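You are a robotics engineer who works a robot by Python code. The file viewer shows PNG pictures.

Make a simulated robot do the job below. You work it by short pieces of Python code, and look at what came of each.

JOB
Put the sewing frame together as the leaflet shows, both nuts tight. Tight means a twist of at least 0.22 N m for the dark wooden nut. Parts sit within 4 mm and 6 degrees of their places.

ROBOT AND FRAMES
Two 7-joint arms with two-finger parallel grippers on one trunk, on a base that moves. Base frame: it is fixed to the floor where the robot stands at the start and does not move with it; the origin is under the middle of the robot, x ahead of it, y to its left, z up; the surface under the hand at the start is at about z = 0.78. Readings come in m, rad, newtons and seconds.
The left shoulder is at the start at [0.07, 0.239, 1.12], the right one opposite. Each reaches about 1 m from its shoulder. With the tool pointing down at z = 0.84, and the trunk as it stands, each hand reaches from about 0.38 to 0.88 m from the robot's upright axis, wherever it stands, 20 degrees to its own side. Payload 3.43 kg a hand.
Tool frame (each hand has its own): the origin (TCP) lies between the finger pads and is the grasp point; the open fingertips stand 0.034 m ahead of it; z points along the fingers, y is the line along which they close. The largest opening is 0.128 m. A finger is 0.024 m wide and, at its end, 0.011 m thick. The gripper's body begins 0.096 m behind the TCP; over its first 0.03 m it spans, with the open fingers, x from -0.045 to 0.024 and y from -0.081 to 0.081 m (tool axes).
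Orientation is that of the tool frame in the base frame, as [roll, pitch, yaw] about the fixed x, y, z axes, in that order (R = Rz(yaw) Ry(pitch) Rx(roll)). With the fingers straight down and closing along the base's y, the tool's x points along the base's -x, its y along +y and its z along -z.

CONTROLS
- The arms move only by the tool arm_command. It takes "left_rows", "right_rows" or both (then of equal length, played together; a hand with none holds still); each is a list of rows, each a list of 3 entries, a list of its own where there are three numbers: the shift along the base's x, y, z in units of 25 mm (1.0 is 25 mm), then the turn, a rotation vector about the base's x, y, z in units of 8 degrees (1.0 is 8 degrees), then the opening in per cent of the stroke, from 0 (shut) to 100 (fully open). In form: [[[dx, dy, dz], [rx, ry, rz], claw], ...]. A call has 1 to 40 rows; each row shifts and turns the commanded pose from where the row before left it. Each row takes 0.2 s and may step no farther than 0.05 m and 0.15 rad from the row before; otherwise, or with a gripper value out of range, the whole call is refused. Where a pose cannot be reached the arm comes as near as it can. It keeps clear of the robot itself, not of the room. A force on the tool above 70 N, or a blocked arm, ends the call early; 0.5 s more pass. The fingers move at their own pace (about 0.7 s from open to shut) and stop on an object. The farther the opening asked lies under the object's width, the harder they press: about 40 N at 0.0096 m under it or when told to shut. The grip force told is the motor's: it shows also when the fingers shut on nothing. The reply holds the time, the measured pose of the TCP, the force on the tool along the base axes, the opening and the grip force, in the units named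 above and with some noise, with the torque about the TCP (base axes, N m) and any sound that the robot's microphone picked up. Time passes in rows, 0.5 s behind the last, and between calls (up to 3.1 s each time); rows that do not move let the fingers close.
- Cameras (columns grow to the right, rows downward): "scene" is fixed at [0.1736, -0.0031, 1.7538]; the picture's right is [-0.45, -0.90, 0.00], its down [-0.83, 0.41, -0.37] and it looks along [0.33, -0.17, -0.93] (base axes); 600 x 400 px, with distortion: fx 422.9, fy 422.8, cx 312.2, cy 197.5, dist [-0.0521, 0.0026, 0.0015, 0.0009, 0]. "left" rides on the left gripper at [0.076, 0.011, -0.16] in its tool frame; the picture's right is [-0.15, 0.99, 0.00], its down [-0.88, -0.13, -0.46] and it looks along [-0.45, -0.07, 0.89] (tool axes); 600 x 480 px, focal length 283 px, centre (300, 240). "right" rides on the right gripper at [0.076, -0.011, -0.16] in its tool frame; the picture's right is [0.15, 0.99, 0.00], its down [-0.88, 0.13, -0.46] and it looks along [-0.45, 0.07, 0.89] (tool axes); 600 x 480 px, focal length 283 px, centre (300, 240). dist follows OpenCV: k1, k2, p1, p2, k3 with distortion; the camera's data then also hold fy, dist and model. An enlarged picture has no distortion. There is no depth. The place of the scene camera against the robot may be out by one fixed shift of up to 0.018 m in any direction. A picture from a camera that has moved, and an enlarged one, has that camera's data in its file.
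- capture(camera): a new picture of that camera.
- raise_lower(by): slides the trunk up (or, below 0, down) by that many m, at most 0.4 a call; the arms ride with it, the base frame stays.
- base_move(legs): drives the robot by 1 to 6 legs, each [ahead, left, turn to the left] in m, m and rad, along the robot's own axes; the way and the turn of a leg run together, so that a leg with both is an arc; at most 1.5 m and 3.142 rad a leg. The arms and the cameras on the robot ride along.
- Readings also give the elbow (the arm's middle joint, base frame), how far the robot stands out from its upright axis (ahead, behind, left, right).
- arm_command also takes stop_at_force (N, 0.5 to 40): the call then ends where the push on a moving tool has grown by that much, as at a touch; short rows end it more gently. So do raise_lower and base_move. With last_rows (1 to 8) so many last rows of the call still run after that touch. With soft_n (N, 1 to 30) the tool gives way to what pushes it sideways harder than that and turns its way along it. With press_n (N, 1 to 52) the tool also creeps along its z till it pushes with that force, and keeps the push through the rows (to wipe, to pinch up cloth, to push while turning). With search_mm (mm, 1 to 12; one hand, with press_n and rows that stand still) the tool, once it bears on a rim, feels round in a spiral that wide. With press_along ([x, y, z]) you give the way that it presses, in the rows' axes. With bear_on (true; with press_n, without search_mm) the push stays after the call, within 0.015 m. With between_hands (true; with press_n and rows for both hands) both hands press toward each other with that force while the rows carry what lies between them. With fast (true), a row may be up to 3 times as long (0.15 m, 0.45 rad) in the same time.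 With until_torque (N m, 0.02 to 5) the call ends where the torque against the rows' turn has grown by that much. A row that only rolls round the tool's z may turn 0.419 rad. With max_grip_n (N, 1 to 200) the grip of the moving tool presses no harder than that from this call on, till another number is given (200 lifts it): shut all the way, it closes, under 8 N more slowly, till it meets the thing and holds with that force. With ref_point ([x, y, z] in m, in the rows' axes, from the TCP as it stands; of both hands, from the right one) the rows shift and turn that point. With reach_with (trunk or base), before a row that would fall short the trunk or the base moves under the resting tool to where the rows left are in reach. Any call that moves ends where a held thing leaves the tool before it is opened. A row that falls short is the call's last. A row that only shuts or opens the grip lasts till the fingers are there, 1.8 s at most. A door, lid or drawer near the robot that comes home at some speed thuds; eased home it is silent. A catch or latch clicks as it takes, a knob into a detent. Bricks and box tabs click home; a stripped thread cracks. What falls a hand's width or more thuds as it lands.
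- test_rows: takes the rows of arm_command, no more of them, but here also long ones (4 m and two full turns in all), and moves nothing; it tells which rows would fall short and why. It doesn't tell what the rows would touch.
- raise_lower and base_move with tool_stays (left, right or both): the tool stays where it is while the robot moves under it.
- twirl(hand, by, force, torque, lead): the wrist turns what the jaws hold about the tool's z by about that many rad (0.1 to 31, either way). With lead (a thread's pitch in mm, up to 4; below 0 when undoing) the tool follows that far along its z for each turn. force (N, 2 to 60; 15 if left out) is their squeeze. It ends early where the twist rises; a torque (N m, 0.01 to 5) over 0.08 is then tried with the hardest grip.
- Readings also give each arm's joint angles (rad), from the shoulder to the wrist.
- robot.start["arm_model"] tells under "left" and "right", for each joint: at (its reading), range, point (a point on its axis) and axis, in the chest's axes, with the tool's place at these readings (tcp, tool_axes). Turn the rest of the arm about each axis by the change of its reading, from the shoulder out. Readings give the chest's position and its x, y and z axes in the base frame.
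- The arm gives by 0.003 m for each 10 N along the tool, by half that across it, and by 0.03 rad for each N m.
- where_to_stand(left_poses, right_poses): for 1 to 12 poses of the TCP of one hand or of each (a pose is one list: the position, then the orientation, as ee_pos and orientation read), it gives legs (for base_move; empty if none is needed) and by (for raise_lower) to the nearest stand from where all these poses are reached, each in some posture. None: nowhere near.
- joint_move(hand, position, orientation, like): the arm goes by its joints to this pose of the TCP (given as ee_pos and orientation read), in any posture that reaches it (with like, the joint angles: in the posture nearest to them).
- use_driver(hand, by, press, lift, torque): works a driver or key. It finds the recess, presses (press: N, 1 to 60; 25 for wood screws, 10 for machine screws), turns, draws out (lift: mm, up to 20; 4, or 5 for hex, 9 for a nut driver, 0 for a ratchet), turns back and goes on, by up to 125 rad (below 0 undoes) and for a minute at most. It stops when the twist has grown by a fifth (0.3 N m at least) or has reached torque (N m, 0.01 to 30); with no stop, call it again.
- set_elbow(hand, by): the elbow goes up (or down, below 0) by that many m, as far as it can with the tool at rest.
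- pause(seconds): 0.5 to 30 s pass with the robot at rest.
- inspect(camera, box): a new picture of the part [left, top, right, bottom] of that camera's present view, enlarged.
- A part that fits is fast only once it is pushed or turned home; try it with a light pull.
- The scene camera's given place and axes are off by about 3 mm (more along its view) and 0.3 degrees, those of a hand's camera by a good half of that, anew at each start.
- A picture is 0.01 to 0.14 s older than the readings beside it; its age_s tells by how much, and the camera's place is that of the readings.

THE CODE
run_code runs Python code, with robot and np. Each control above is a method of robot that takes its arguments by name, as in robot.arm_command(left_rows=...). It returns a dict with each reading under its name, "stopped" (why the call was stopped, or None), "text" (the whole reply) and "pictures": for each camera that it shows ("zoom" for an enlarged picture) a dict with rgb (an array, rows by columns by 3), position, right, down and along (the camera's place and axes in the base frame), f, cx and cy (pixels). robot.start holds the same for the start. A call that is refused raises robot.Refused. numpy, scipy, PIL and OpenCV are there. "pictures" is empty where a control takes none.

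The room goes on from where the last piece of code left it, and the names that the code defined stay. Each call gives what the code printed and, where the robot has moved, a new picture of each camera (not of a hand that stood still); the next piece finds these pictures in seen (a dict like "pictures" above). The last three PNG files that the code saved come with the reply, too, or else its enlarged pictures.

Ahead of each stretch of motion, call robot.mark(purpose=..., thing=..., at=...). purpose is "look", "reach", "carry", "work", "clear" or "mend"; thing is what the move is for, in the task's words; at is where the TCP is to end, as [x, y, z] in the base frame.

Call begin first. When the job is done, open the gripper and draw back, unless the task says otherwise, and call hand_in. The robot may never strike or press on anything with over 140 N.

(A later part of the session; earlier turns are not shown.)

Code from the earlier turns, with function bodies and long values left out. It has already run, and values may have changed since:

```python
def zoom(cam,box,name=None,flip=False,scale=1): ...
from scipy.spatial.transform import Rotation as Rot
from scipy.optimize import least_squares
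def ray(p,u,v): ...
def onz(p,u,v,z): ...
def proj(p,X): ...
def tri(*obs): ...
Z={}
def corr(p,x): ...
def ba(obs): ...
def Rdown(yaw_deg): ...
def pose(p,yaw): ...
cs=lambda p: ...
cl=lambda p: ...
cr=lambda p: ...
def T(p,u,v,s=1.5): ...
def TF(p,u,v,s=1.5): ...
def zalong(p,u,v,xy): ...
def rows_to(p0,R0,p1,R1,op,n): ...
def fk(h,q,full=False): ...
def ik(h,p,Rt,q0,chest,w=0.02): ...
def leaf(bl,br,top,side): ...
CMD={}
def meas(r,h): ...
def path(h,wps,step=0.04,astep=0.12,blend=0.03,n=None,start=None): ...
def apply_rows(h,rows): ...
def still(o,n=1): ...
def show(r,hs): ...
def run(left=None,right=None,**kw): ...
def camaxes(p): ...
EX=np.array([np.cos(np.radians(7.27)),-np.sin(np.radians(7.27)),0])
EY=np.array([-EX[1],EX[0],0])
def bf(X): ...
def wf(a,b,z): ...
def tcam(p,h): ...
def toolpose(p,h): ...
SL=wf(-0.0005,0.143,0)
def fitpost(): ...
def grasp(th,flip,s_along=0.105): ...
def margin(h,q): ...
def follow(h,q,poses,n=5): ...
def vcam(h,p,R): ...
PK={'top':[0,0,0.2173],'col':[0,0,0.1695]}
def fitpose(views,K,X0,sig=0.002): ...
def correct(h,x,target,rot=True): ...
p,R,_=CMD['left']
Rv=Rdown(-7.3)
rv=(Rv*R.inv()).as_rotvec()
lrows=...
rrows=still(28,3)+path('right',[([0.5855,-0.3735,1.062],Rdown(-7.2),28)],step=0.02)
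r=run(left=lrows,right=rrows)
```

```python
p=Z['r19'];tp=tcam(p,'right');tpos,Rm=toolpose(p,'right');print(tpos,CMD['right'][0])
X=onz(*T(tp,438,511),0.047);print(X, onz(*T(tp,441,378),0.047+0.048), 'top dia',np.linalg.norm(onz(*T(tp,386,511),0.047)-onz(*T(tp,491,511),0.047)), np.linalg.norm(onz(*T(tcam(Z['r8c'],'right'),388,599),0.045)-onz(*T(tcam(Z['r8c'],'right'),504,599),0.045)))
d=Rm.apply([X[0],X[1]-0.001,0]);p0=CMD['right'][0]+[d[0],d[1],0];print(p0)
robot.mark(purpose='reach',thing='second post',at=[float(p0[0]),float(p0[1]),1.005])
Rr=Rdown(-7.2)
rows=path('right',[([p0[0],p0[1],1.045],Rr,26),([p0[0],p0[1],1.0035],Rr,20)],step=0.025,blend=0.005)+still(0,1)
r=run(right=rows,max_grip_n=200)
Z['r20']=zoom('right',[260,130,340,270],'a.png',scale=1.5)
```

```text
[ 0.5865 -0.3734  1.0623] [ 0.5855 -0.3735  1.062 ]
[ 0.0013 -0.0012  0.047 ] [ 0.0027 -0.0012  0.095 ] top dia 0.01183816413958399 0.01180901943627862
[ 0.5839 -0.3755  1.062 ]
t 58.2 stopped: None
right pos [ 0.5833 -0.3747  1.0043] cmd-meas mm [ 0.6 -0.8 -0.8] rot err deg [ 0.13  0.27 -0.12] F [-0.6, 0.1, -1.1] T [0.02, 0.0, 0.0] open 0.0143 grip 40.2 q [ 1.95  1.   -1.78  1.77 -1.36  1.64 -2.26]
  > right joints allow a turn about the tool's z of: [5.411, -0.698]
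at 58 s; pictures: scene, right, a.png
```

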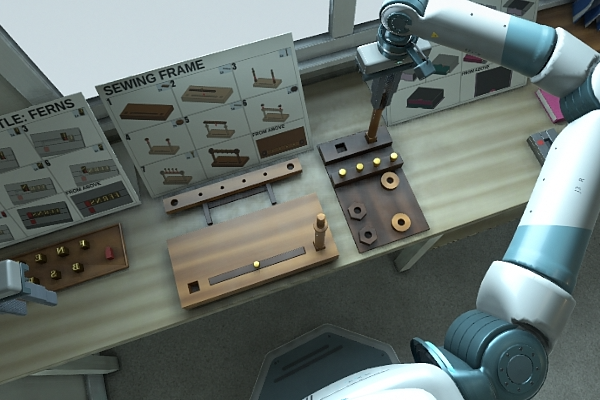

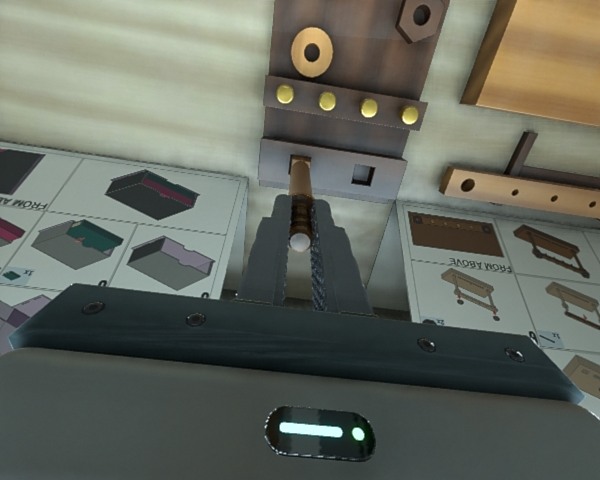

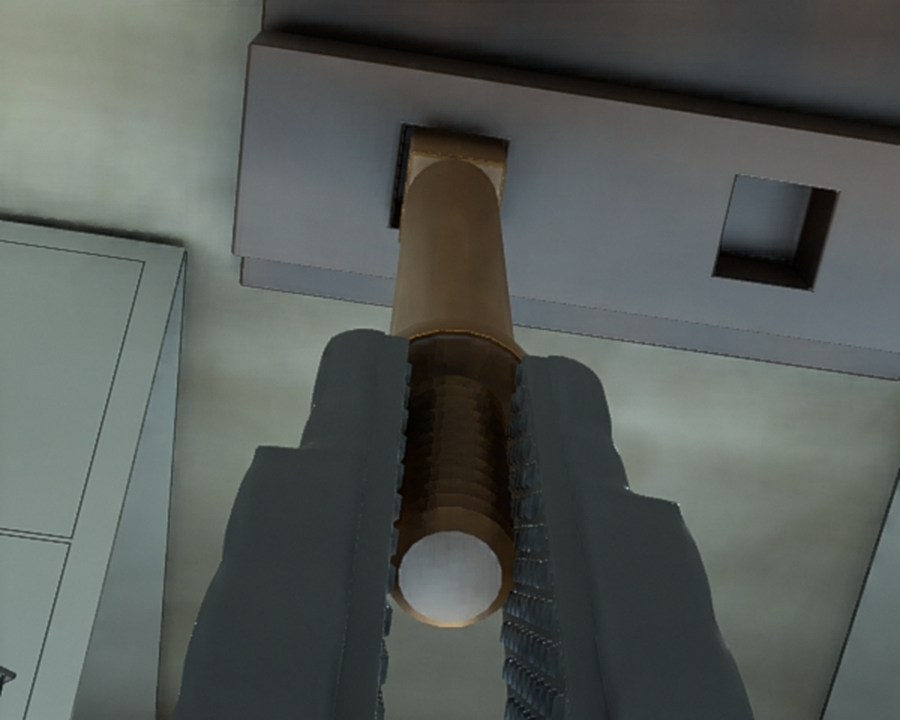

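```python
robot.mark(purpose='carry',thing='second post into the left socket',at=[float(SL[0]),float(SL[1]),1.004])
r=run(right=[[[0,0,0.2],[0,0,0],0]]*8,stop_at_force=8)
Z['r21']=zoom('right',[260,130,340,270],'a.png',scale=1.5)
```

```text
t 60.3 stopped: None
right pos [ 0.5843 -0.374   1.045 ] cmd-meas mm [-0.4 -1.5 -1.5] rot err deg [ 0.13  0.27 -0.23] F [-0.9, 0.4, -0.3] T [0.01, -0.01, -0.01] open 0.0143 grip 40.1 q [ 1.99  0.98 -1.74  1.73 -1.32  1.71 -2.27]
  > right joints allow a turn about the tool's z of: [5.411, -0.698]
at 60 s; pictures: scene, right, a.png
```

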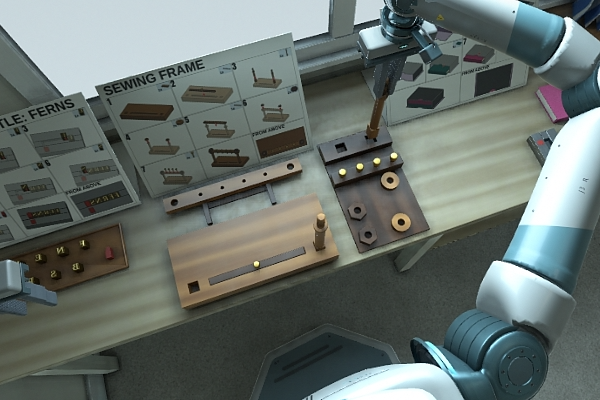

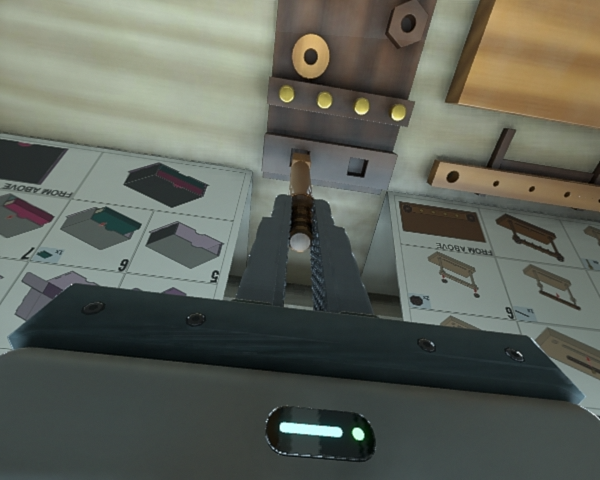

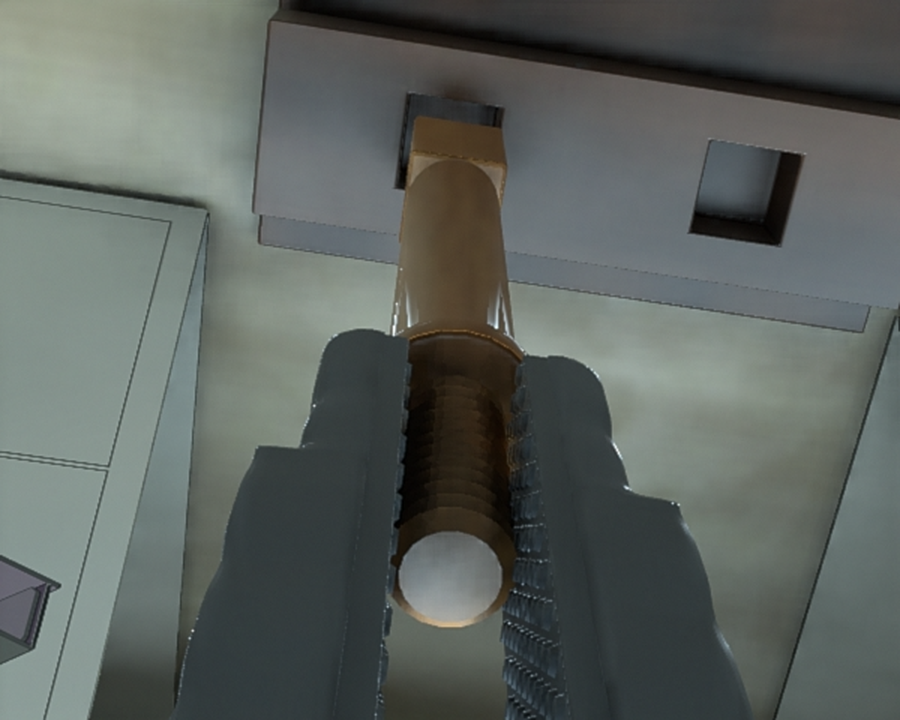

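```python
p0=CMD['right'][0];Rr=Rdown(-7.3)
rows=path('right',[(p0+[0,0.01,0.032],Rdown(-7.2),0),(SL+[0.004,-0.015,1.075],Rr,0),(SL+[0,0,1.043],Rr,0)],step=0.03,blend=0.02)
t=robot.test_rows(right_rows=rows)['text'];print(len(rows),t)
if 'every row' in t:
    r=run(right=rows)
    Z['r22']=zoom('right',[270,135,330,195],'a.png',scale=1.5)
    Z['l22']=zoom('left',[50,140,150,220],'b.png',scale=1.5)
    Z['s22']=zoom('scene',[160,255,226,305],'c.png',scale=1.5)
```

```text
21 every row is in reach
t 65.7 stopped: None
right pos [0.4303 0.153  1.0423] cmd-meas mm [-0.7 -2.1  0.7] rot err deg [ 0.18  0.27 -0.33] F [0.2, 0.9, -0.5] T [0.01, 0.04, 0.0] open 0.0143 grip 40.0 q [ 2.06 -0.05 -1.65  1.73 -1.1   1.4  -1.3 ]
  > right joints allow a turn about the tool's z of: [3.316, -1.745]
at 66 s; pictures: scene, right, a.png, b.png, c.png
```

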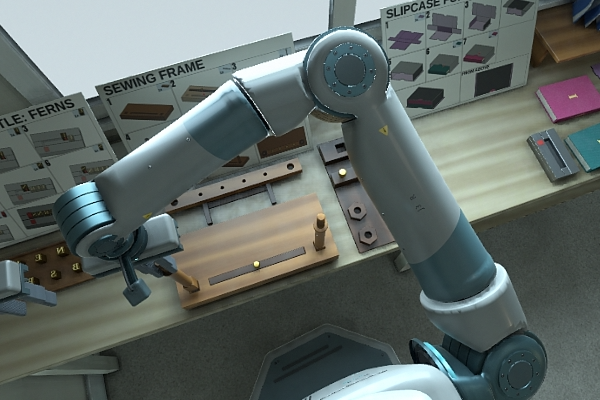

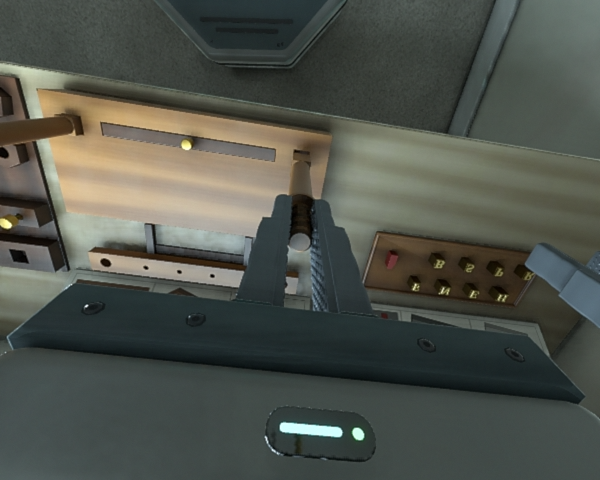

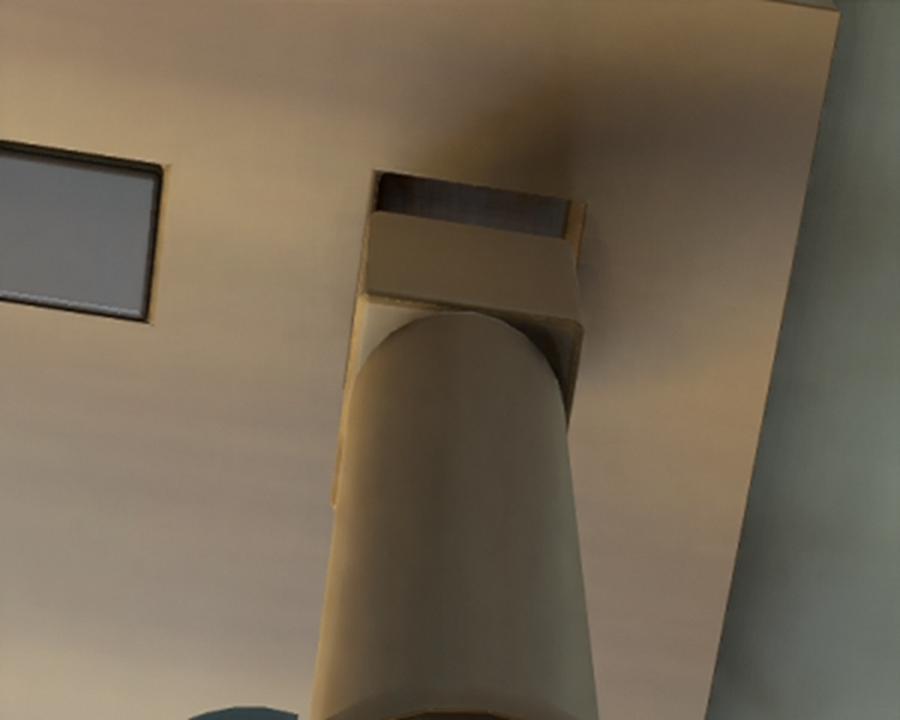

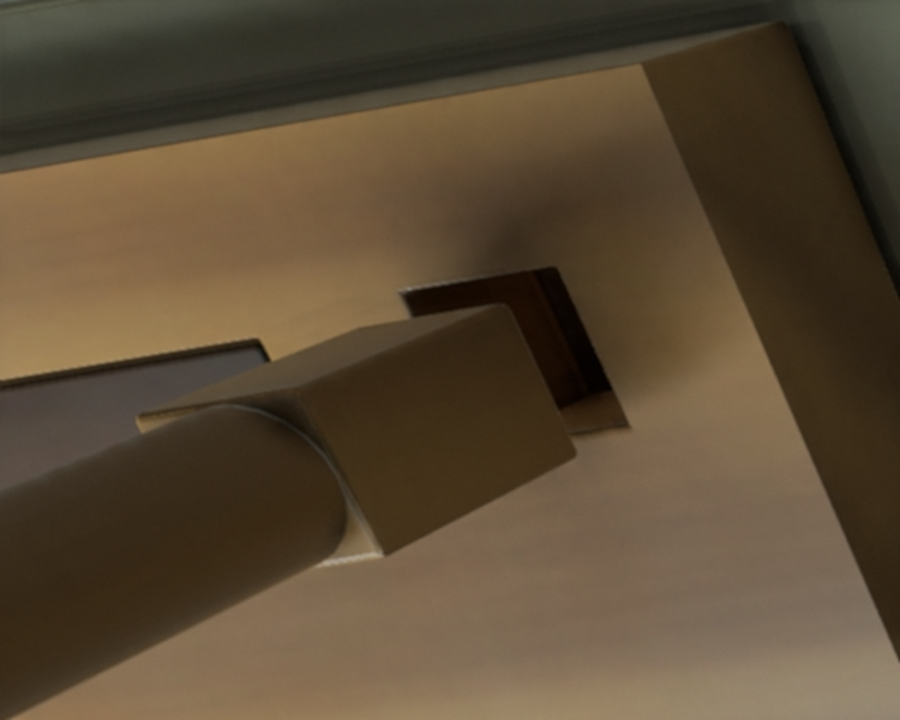

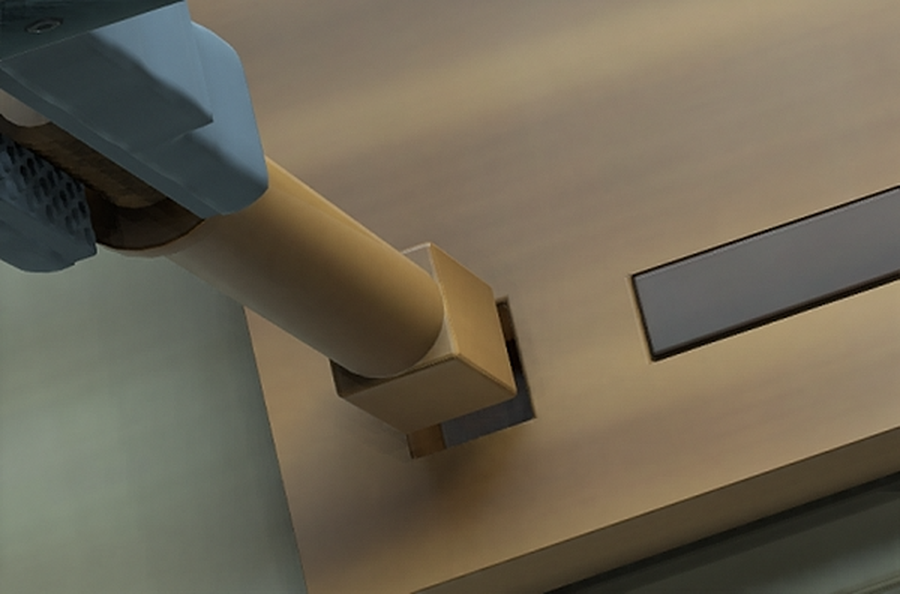

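```python
x=fitpose([(cs(Z['s22']),{'tnl':(338,396),'tnr':(456,356),'tfr':(430,242),'bnl':(404,434),'bnr':(518,396),'bfr':(493,287),'L_fr':(509,296),'L_nr':(537,419),'L_nl':(411,461),'slot_fl':(627,275),'slot_nl':(652,363)}),
 (Z['r22'],{'tnr':(361,293),'tnl':(584,322),'tfr':(331,505),'bnr':(372,209),'bnl':(573,238),'L_nr':(373,168),'L_nl':(589,201),'slot_nl':(172,164),'slot_fl':(154,324),'b_nl':(840,11)}),
 (Z['l22'],{'tnr':(134,415),'tnl':(299,391),'tfl':(384,558),'bnl':(507,303),'bfl':(578,456),'bnr':(358,328),'L_nr':(398,291),'L_nl':(557,265),'L_fl':(631,428),'slot_nl':(261,338),'b_nl':(641,64)})],PK,[0,0.1435,0.838],sig=0.004)
```

```text
pos mm [  1.56 142.69 838.65] +- [0.15 0.17 0.31] rot deg [ 0.05  0.3  -0.13] +- [0.23 0.22 0.33]
cam offs [ 0.7 -0.  -3.   0.6 -3.9  4.3  1.2 -4.2 -1. ]
[ 0.4 -0.1  1.4 -0.2  0.9 -0.8 -0.6  0.4 -0.   0.2 -0.7 -0.6 -1.6  2.9 -1.6 -0.7  1.5 -1.5  0.7  0.2 -0.4  0.1  0.6 -1.9 -0.   0.4  0.4  1.1  0.4 -0.5 -0.4
  0.5  3.3  1.4 -2.4  0.9 -1.3 -0.6 -1.1 -1.   0.2 -0.4 -0.3  0.6  0.1 -0.4  0.9 -0.2 -0.4  0.3  0.1  0.2 -0.5 -0.1  2.5  0.9 -0.6  1.3 -1.5 -1.6 -0.9 -0.6
  0.5 -0.4  0.2 -0.  -0.8  0.2 -1.   1.1  0.3 -1.  -0.3]
at 66 s; pictures: none, as the robot has not moved
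```

```python
p1,R1=correct('right',x,[0,0.1435,0.833],rot=[0,0,0])
rows=path('right',[(p1,R1,0)],n=3)+[[[0,0,-0.16],[0,0,0],0]]*11
r=run(right=rows,stop_at_force=10)
print('start z',p1[2])
Z['l23']=zoom('left',[50,140,150,220],'b.png',scale=1.5)
Z['s23']=zoom('scene',[160,255,226,305],'c.png',scale=1.5)
```

```text
t 69.0 stopped: stopped in row 14 (right hand): the force on the tool changed by as much as was asked; the commanded pose now lies on the row's line, as far along as the tool got
right pos [0.4291 0.1549 1.0051] cmd-meas mm [0. 0. 0.] rot err deg [0. 0. 0.] F [-0.4, 0.2, 0.1] T [-0.03, 0.02, 0.02] open 0.0143 grip 40.1 q [ 2.01 -0.06 -1.68  1.76 -1.16  1.36 -1.26]
  > right joints allow a turn about the tool's z of: [3.316, -1.745]
  > stopped in row 14 (right hand): the force on the tool changed by as much as was asked; the commanded pose now lies on the row's line, as far along as the tool got
start z 1.0373468893967934
at 69 s; pictures: scene, right, b.png, c.png
```

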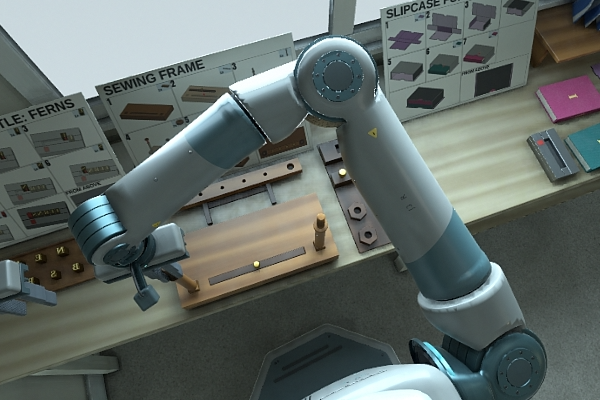

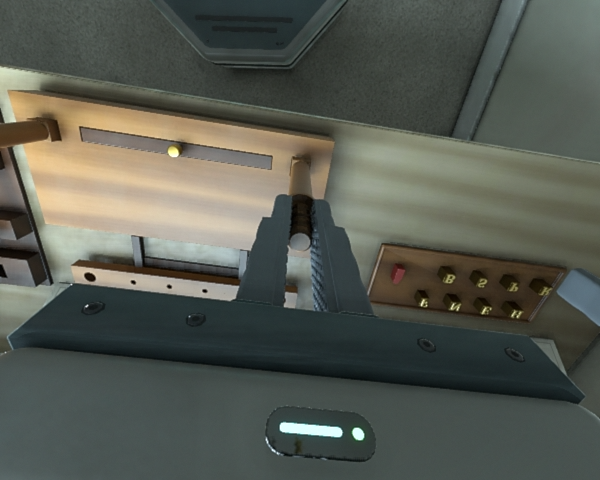

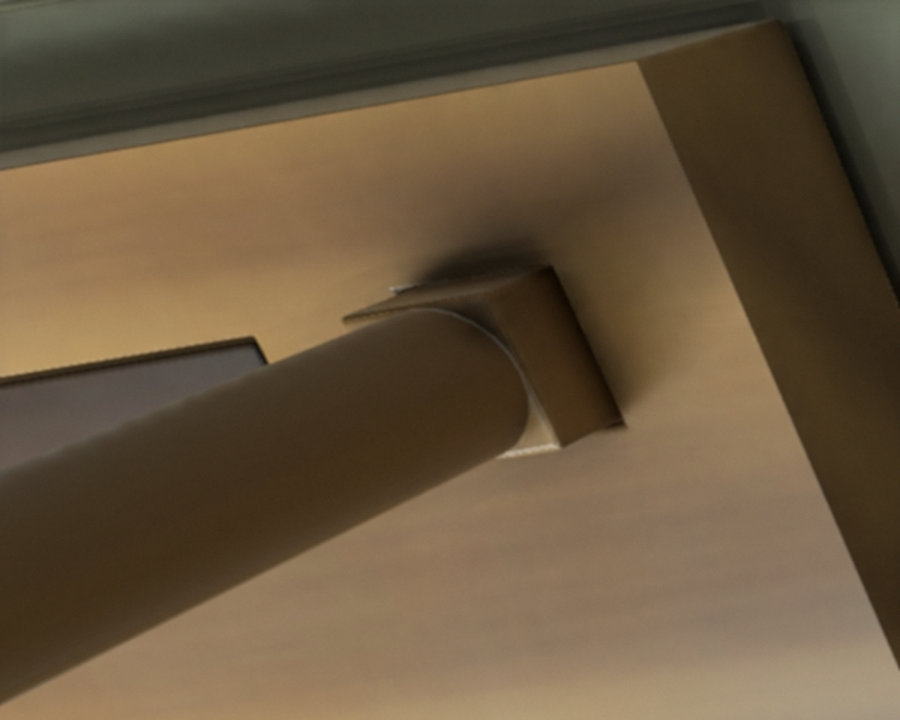

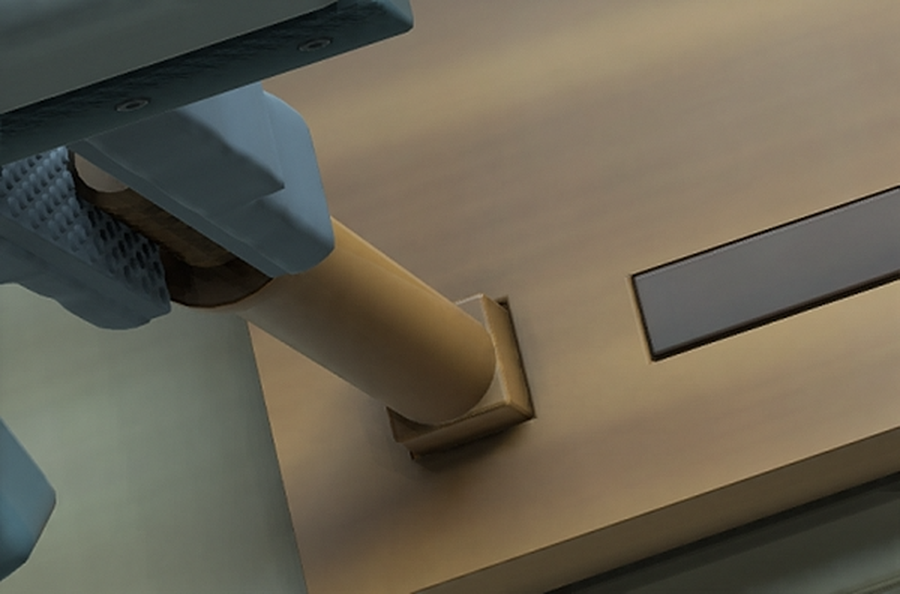

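```python
robot.mark(purpose='work',thing='press the second post home and try it',at=[float(v) for v in CMD['right'][0]])
r=run(right=[[[0,0,-0.15],[0,0,0],0]]*4+still(0,2))
print(r.get('right_mean force'))
Z['r24']=zoom('right',[260,130,340,270],'a.png',scale=1.5)
Z['s24']=zoom('scene',[160,255,226,305],'c.png',scale=1.5)
```

```text
t 70.3 stopped: None
right pos [0.4294 0.1545 1.0012] cmd-meas mm [ -0.3   0.4 -11.1] rot err deg [0.06 0.51 0.06] F [1.1, -1.2, 28.8] T [-0.24, 0.0, 0.0] open 0.0143 grip 40.0 q [ 2.01 -0.07 -1.69  1.76 -1.17  1.36 -1.25]
  > right joints allow a turn about the tool's z of: [3.316, -1.745]
[-0.21, -1.31, 28.21]
at 70 s; pictures: scene, right, a.png, c.png
```

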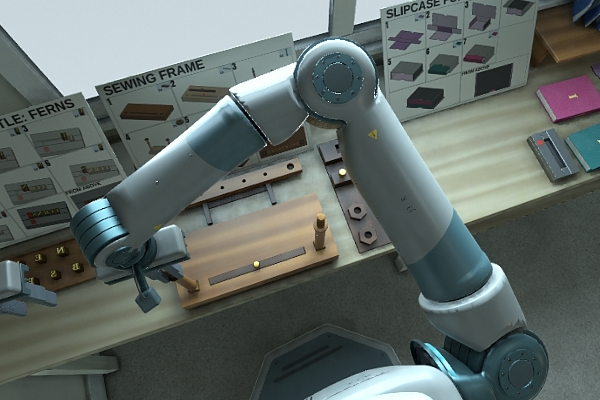

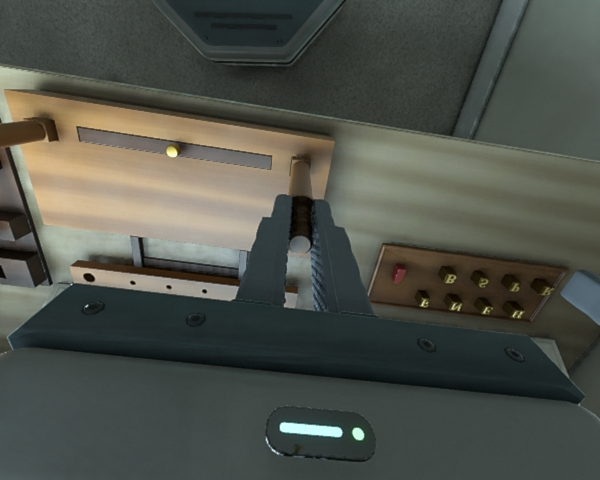

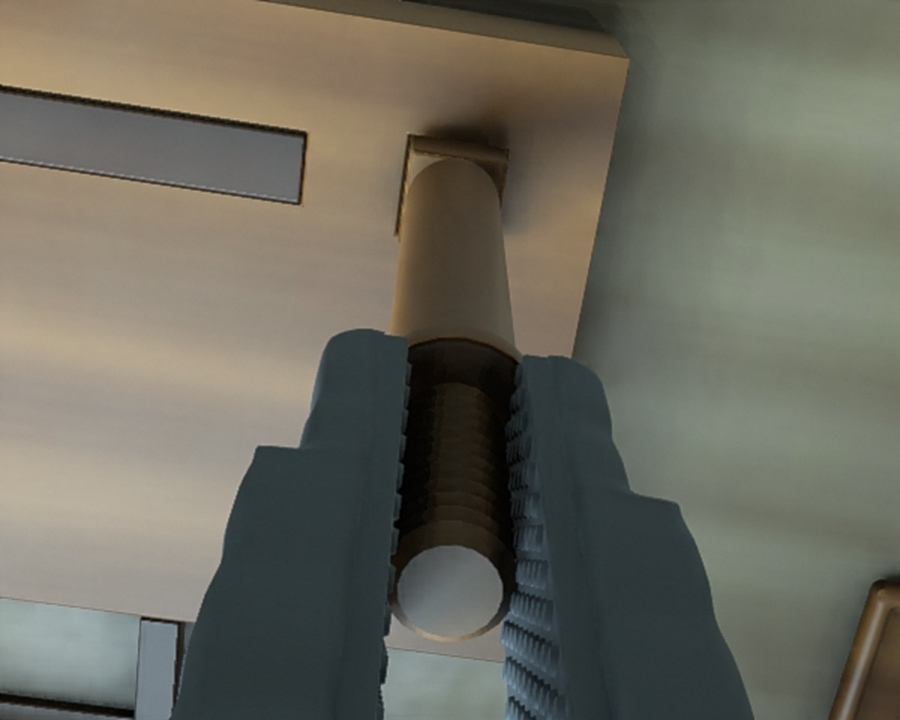

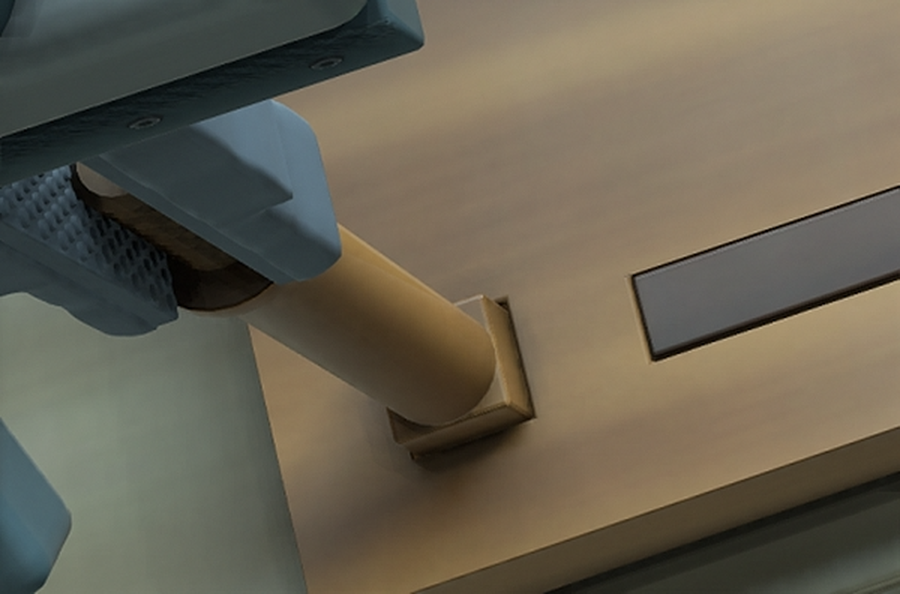

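```python
r=run(right=[[[0,0,-0.13],[0,0,0],0]]*2+still(0,2))
print(r.get('right_mean force'))
F=r['right_force'][2];up_=F/2.7*0.001+0.0025
r=run(right=[[[0,0,up_/0.025/4],[0,0,0],0]]*4+still(0,2))
print(r.get('right_mean force'))
Z['s25']=zoom('scene',[160,255,226,305],'c.png',scale=1.5)
```

```text
t 71.2 stopped: None
right pos [0.4284 0.1543 0.9995] cmd-meas mm [  0.7   0.6 -15.9] rot err deg [-0.2   0.37 -0.  ] F [0.4, -1.8, 38.2] T [-0.21, -0.02, 0.03] open 0.0144 grip 39.8 q [ 2.   -0.07 -1.69  1.77 -1.18  1.35 -1.25]
  > right joints allow a turn about the tool's z of: [3.316, -1.745]
[0.7, -1.73, 38.29]
t 73.0 stopped: None
right pos [0.4282 0.1546 1.0006] cmd-meas mm [ 0.9  0.3 -0.4] rot err deg [-0.21  0.26 -0.  ] F [1.6, -0.3, -0.4] T [0.07, -0.16, -0.04] open 0.0144 grip 40.1 q [ 2.   -0.06 -1.69  1.78 -1.18  1.36 -1.25]
  > right joints allow a turn about the tool's z of: [3.316, -1.745]
[0.8, 0.18, -0.79]
at 73 s; pictures: scene, c.png
```

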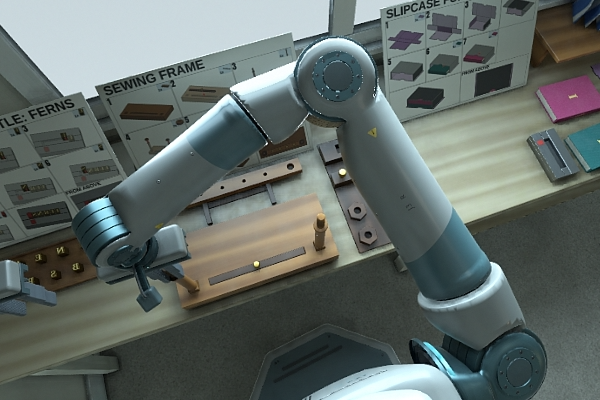

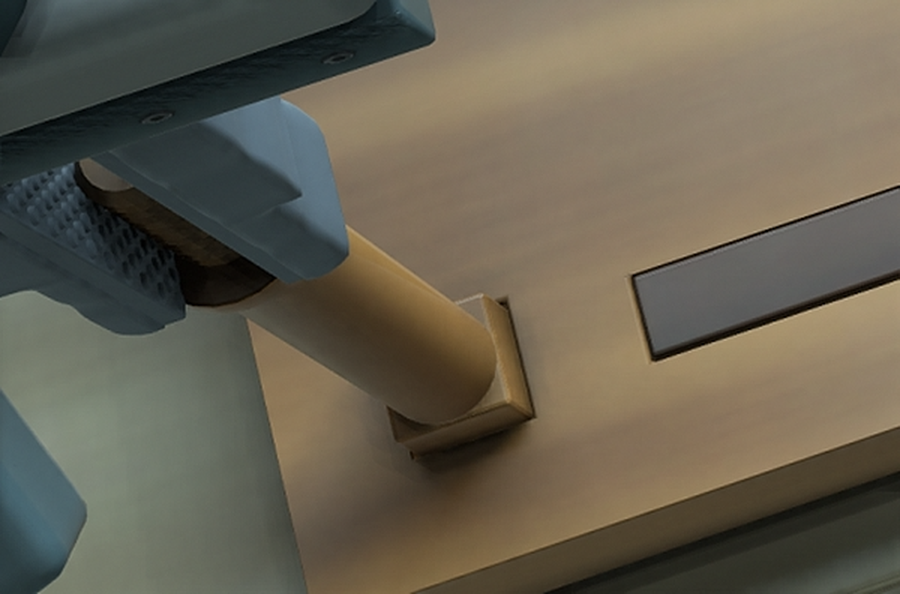

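```python
r=run(right=[[[0,0,0.1],[0,0,0],0]]+still(0,2))
print(r.get('right_mean force'))
Z['s26']=zoom('scene',[160,255,226,305],'c.png',scale=1.5)
```

```text
t 73.7 stopped: None
right pos [0.4262 0.1529 1.0029] cmd-meas mm [ 2.9  2.  -0.2] rot err deg [-0.3   0.44 -0.  ] F [1.0, 0.1, -1.3] T [0.1, -0.18, 0.0] open 0.0144 grip 40.4 q [ 2.01 -0.06 -1.68  1.78 -1.18  1.36 -1.25]
  > right joints allow a turn about the tool's z of: [3.316, -1.745]
[1.0, 0.46, -1.0]
at 74 s; pictures: scene, c.png
```

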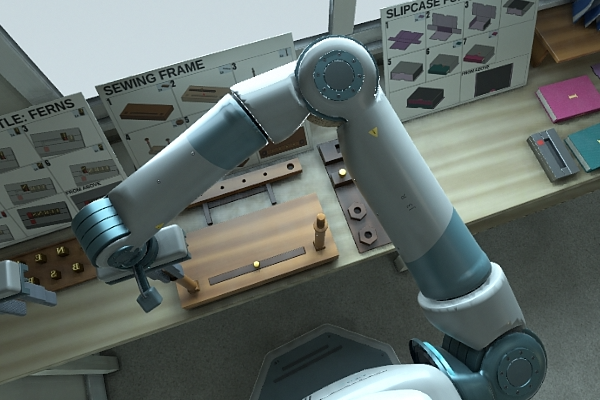

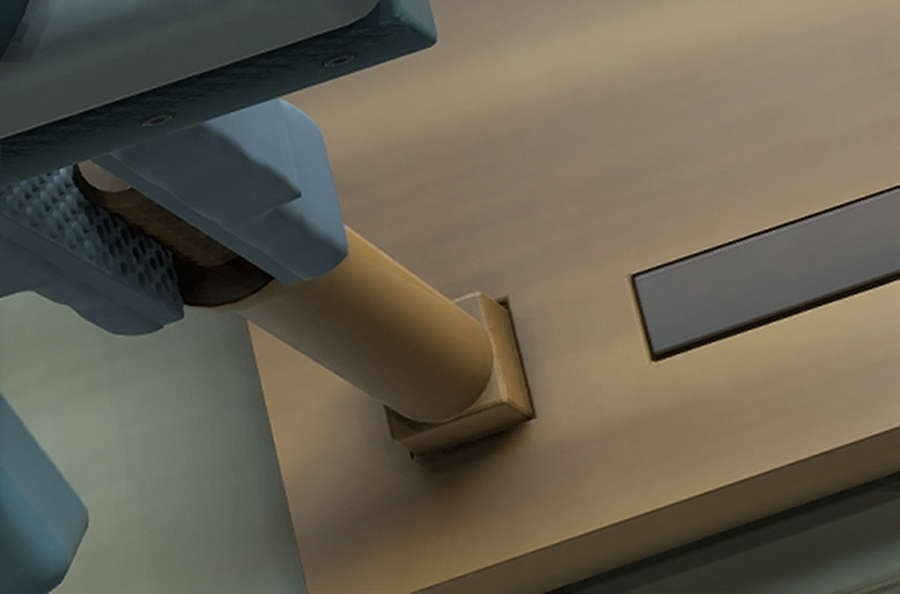

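```python
robot.mark(purpose='work',thing='seat the second post',at=[0.429,0.154,1.0])
r=run(right=[[[0.02,0,-0.1],[0,0,0],0]]*2+still(0,1))
robot.mark(purpose='clear',thing='second post',at=[0.46,0.14,1.06])
r=run(right=still(30,1))
CMD['right'][0]=np.array([CMD['right'][0][0],CMD['right'][0][1],r['right_ee_pos'][2]])
CMD['right'][1]=Rdown(-7.3)
p=CMD['right'][0];Rr=Rdown(-7.3)
WB=np.array([0.4666,-0.3618,0]);WA=np.array([0.3633,-0.3309,0])
rows=path('right',[(p+[0.015,-0.002,0.07],Rr,40),([0.48,-0.15,1.04],Rr,50),(WB+[0,0,0.94],Rr,50),(WB+[0,0,0.865],Rr,50)],step=0.042,blend=0.025)
t=robot.test_rows(right_rows=rows)['text'];print(len(rows),t)
if 'every row' in t:
    robot.mark(purpose='reach',thing='first washer',at=[0.4666,-0.3618,0.833])
    r=run(right=rows)
    Z['r27']=zoom('right',[230,150,370,262],'a.png',scale=1.5)
    Z['s27']=zoom('scene',[130,225,226,305],'c.png',scale=1.5)
```

```text
t 74.5 stopped: None
right pos [0.4285 0.1542 0.9991] cmd-meas mm [ 1.6  0.7 -1.4] rot err deg [-0.22  0.14 -0.  ] F [0.5, 1.3, 0.8] T [0.07, -0.02, 0.0] open 0.0143 grip 39.9 q [ 2.   -0.06 -1.69  1.78 -1.18  1.35 -1.25]
  > right joints allow a turn about the tool's z of: [3.316, -1.745]
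t 75.0 stopped: None
right pos [0.4285 0.1526 0.9972] cmd-meas mm [1.6 2.3 0.5] rot err deg [-0.11  0.01 -0.  ] F [-0.3, -0.3, -0.1] T [0.01, 0.0, -0.02] open 0.0384 grip 0.0 q [ 2.   -0.06 -1.69  1.78 -1.18  1.35 -1.25]
  > right joints allow a turn about the tool's z of: [3.316, -1.745]
18 every row is in reach
t 79.8 stopped: None
right pos [ 0.464  -0.3638  0.8679] cmd-meas mm [ 2.6  2.  -2.9] rot err deg [ 0.19  0.32 -0.5 ] F [-0.2, -0.1, -0.5] T [0.0, 0.01, 0.0] open 0.0643 grip 0.1 q [ 1.8   1.2  -1.9   2.21 -1.58  1.43 -2.02]
  > right joints allow a turn about the tool's z of: [4.887, -0.873]
at 80 s; pictures: scene, right, a.png, c.png
```

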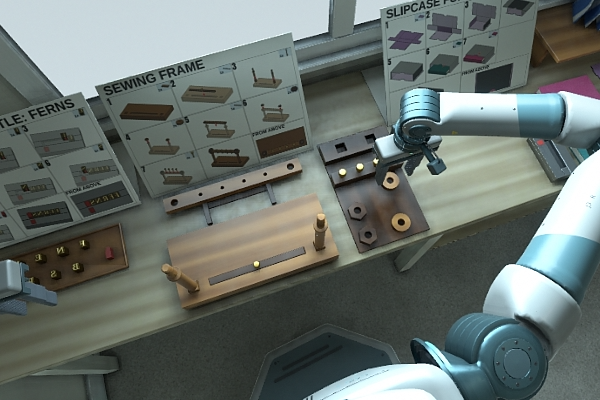

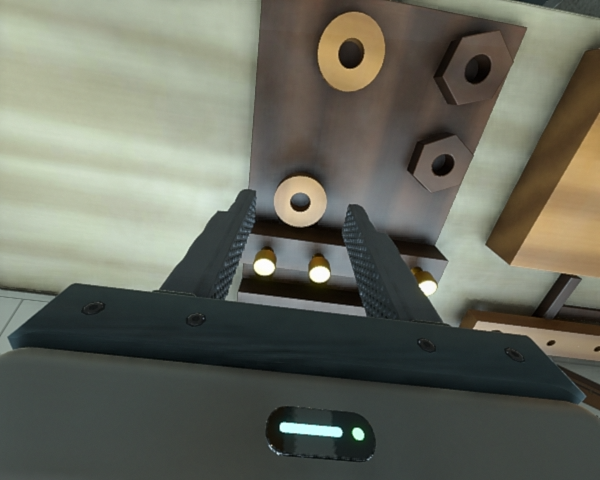

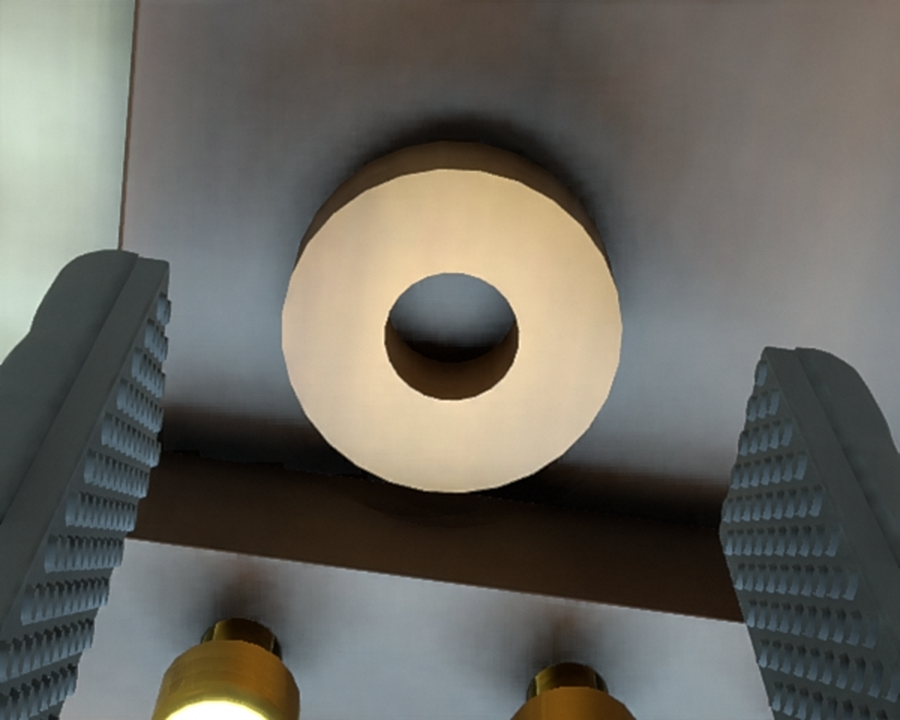

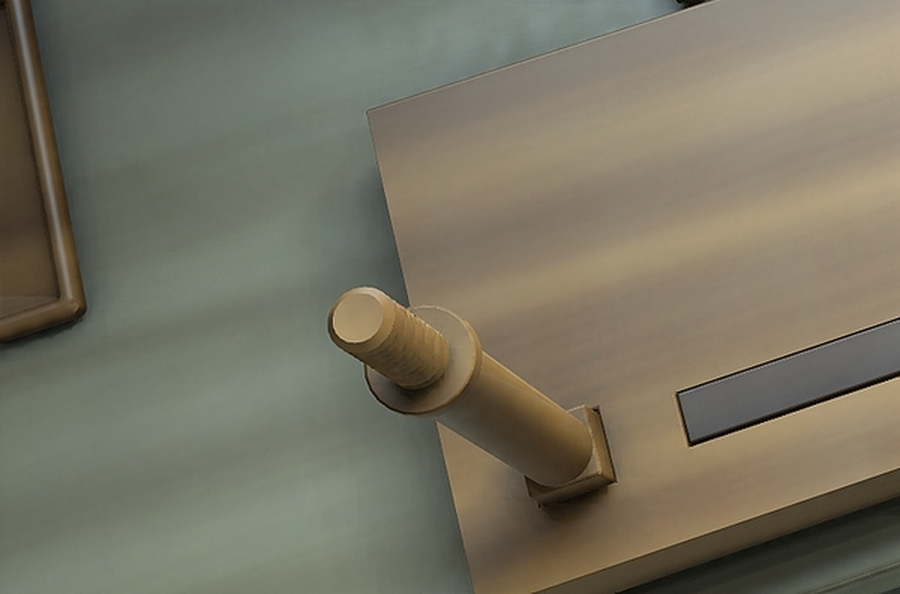

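```python
from scipy.ndimage import map_coordinates,gaussian_filter
def circ(p,c,rad,z,win=0.0015,angs=None,it=3,sign=0,draw=None):
    """fit a level circle (in p's frame) by edge search"""
    G=gaussian_filter(p['rgb'].astype(float),(1,1,0));c=np.array(c[:2],float)
    A=np.radians(angs if angs is not None else np.arange(0,360,5))
    for _ in range(it):
        pts=[]
        for a in A:
            rr=rad+np.linspace(-win,win,61);X=np.c_[c[0]+rr*np.cos(a),c[1]+rr*np.sin(a),np.full(61,z)]
            uv=proj(p,X)
            if uv.min()<2 or uv[:,0].max()>G.shape[1]-3 or uv[:,1].max()>G.shape[0]-3: continue
            I=np.stack([map_coordinates(G[...,k],[uv[:,1]-0.5,uv[:,0]-0.5],order=1) for k in range(3)],1)
            d=np.gradient(I,axis=0);gq=np.linalg.norm(d,axis=1) if sign==0 else sign*d.sum(1)
            pts.append(X[np.argmax(gq),:2])
        pts=np.array(pts)
        s=least_squares(lambda x:(np.linalg.norm(pts-x[:2],axis=1)-x[2])/0.0001,[*c,rad],loss='cauchy',x_scale=0.001)
        c=s.x[:2];rad=s.x[2];win=max(win*0.6,0.0006)
    return np.r_[c,z],rad,float(np.median(np.abs(s.fun))*0.1)
def sync(h,r,pic=None):
    p,R=meas(r,h)
    if pic is not None:
        p2,R2=toolpose(pic,h);p=(p+p2)/2;R=Rot.from_rotvec((R2*R.inv()).as_rotvec()/2)*R
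    print('sync',h,np.round((p-CMD[h][0])*1000,1),np.round(np.degrees((R*CMD[h][1].inv()).as_rotvec()),2))
    CMD[h][0]=p;CMD[h][1]=R
p=Z['r27'];tp=tcam(p,'right');sync('right',r,p)
zt=CMD['right'][0][2]-0.8104
c=onz(*T(tp,452,336),zt);print(c,circ(tp,c,0.0232,zt),circ(tp,c,0.009,zt))
cw,rw,_=circ(p,onz(*T(p,452,336),0.8104),0.0232,0.8104);print(cw,rw)
print('bottom',zalong(*T(p,455,142),cw[:2]-EX[:2]*rw))
Z['r27n']=zoom('right',[395,20,535,200],'a.png',scale=1.5)
```

```text
sync right [-2.6 -1.4  2.3] [-0.16 -0.33  0.43]
[-0.0001  0.0007  0.0569] (array([-0.0004,  0.0007,  0.0569]), np.float64(0.021324135439469323), 0.04202065042429281) (array([-0.0003,  0.0007,  0.0569]), np.float64(0.008428095058462039), 0.0372306586959607)
[ 0.4646 -0.362   0.8104] 0.021278805054528407
bottom [ 0.4436 -0.3623  0.7961]
at 80 s; pictures: a.png
```

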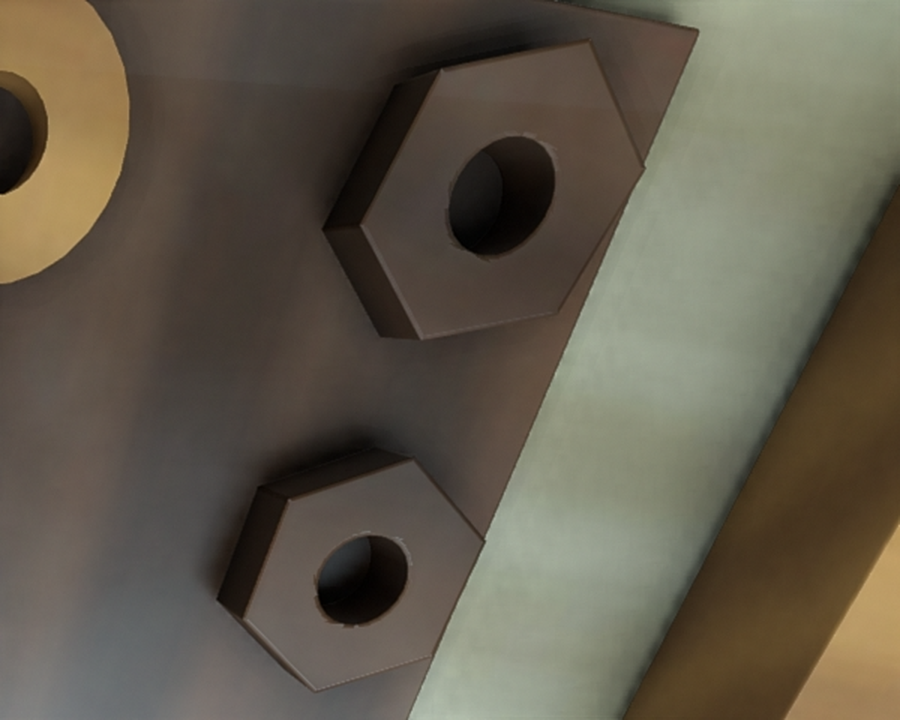

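```python
NUT={}
for n,cn in {'A':[(441,69),(591,40),(646,168),(557,315),(421,339),(360,225)],'B':[(287,498),(414,459),(486,541),(432,657),(315,692),(243,617)]}.items():
    X=np.array([onz(*T(Z['r27n'],*uv),0.8122) for uv in cn]);c=X.mean(0);d=X-c
    ang=np.degrees(np.angle(np.mean(np.exp(6j*np.arctan2(d[:,1],d[:,0]))))/6)
    NUT[n]=(c,ang);print(n,c,'corner radius',np.linalg.norm(d,axis=1).mean(),'corner angle',ang)
print('nut bottom',zalong(*T(Z['r27n'],323,229),onz(*T(Z['r27n'],360,225),0.8122)[:2]))
print('post L top',bf(onz(*T(cs(Z['s27']),358,317),1.0173)),'post R top',bf(onz(*T(cs(Z['s19']),429,132),1.0173)))
p0=CMD['right'][0]+EX*0.0003+EY*-0.0003;Rr=Rdown(-7.3)
r=run(right=path('right',[([p0[0],p0[1],0.8328],Rr,42)],step=0.02)+still(0,1))
Z['r28']=zoom('right',[230,160,370,272],'a.png',scale=1.5)
```

```text
A [ 0.3696 -0.2495  0.8122] corner radius 0.02225220323291391 corner angle -18.483786984173555
B [ 0.4313 -0.256   0.8122] corner radius 0.022219994637922996 corner angle -9.56339927102271
nut bottom [ 0.374  -0.2714  0.7976]
post L top [   0.6  144.4 1017.3] post R top [  -0.1 -143.6 1017.3]
t 81.6 stopped: None
right pos [ 0.4658 -0.3655  0.8313] cmd-meas mm [-1.5  2.   1.5] rot err deg [-0.19  0.14  0.24] F [0.2, -0.5, -0.2] T [0.02, 0.0, -0.02] open 0.0411 grip 40.0 q [ 1.72  1.19 -1.92  2.2  -1.65  1.37 -2.  ]
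  > right joints allow a turn about the tool's z of: [4.887, -0.873]
at 82 s; pictures: scene, right, a.png
```

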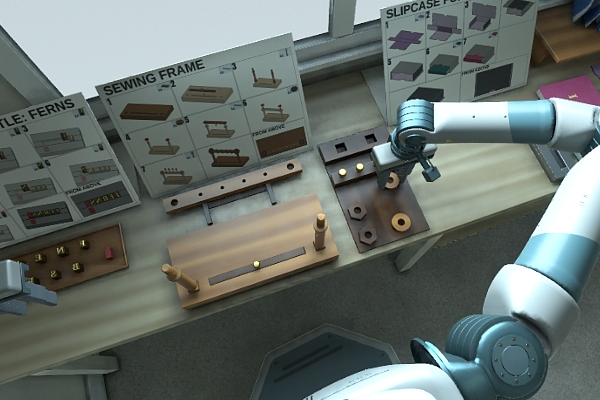

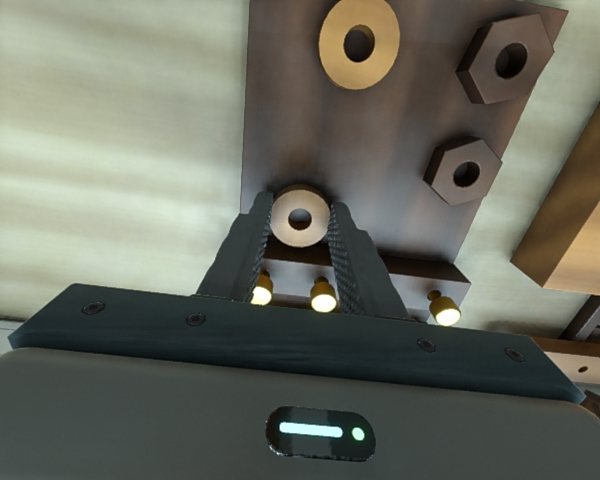

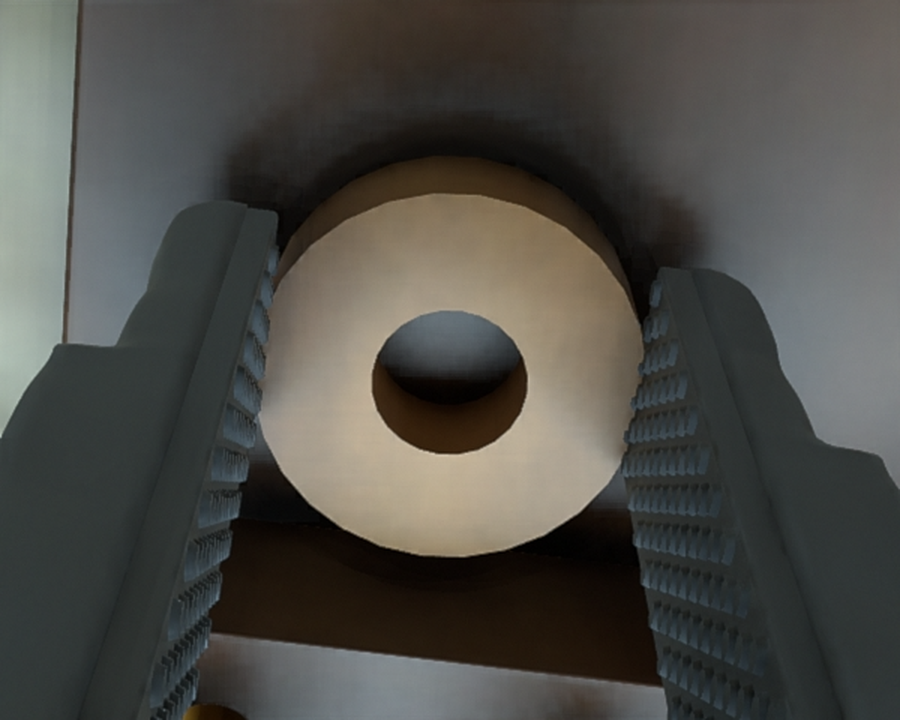

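```python
p=Z['r28'];tp=tcam(p,'right')
for zt in (0.021,0.022): print(circ(tp,onz(*T(tp,450,382),zt),0.0085,zt))
p0=CMD['right'][0]
rows=path('right',[(p0+[-0.003,0,0.07],Rr,0),([0.468,-0.2,1.04],Rr,0),([0.436,0.11,1.095],Rr,0),([0.429,0.1535,1.088],Rr,0),([0.429,0.1535,1.064],Rr,0)],step=0.035,blend=0.022)
t=robot.test_rows(right_rows=rows)['text'];print(len(rows),t)
if 'every row' in t:
    robot.mark(purpose='carry',thing='first washer onto the left post',at=[0.429,0.1535,1.006])
    r=run(right=rows)
    Z['r29']=zoom('right',[250,150,350,255],'a.png',scale=1.5)
    Z['s29']=zoom('scene',[125,235,205,300],'c.png',scale=1.5)
```

```text
(array([-0.0002,  0.0004,  0.021 ]), np.float64(0.008405900233440844), 0.037498646518310634)
(array([-0.0006,  0.0004,  0.022 ]), np.float64(0.008451758523608747), 0.03765760167474472)
21 every row is in reach
t 87.0 stopped: None
right pos [0.4309 0.1513 1.0655] cmd-meas mm [-1.9  2.2 -1.5] rot err deg [-0.19  0.14  0.24] F [-0.1, 0.2, -0.5] T [0.0, 0.02, 0.02] open 0.0411 grip 40.2 q [ 2.09 -0.04 -1.62  1.71 -1.07  1.43 -1.31]
  > right joints allow a turn about the tool's z of: [3.491, -1.745]
at 87 s; pictures: scene, right, a.png, c.png
```

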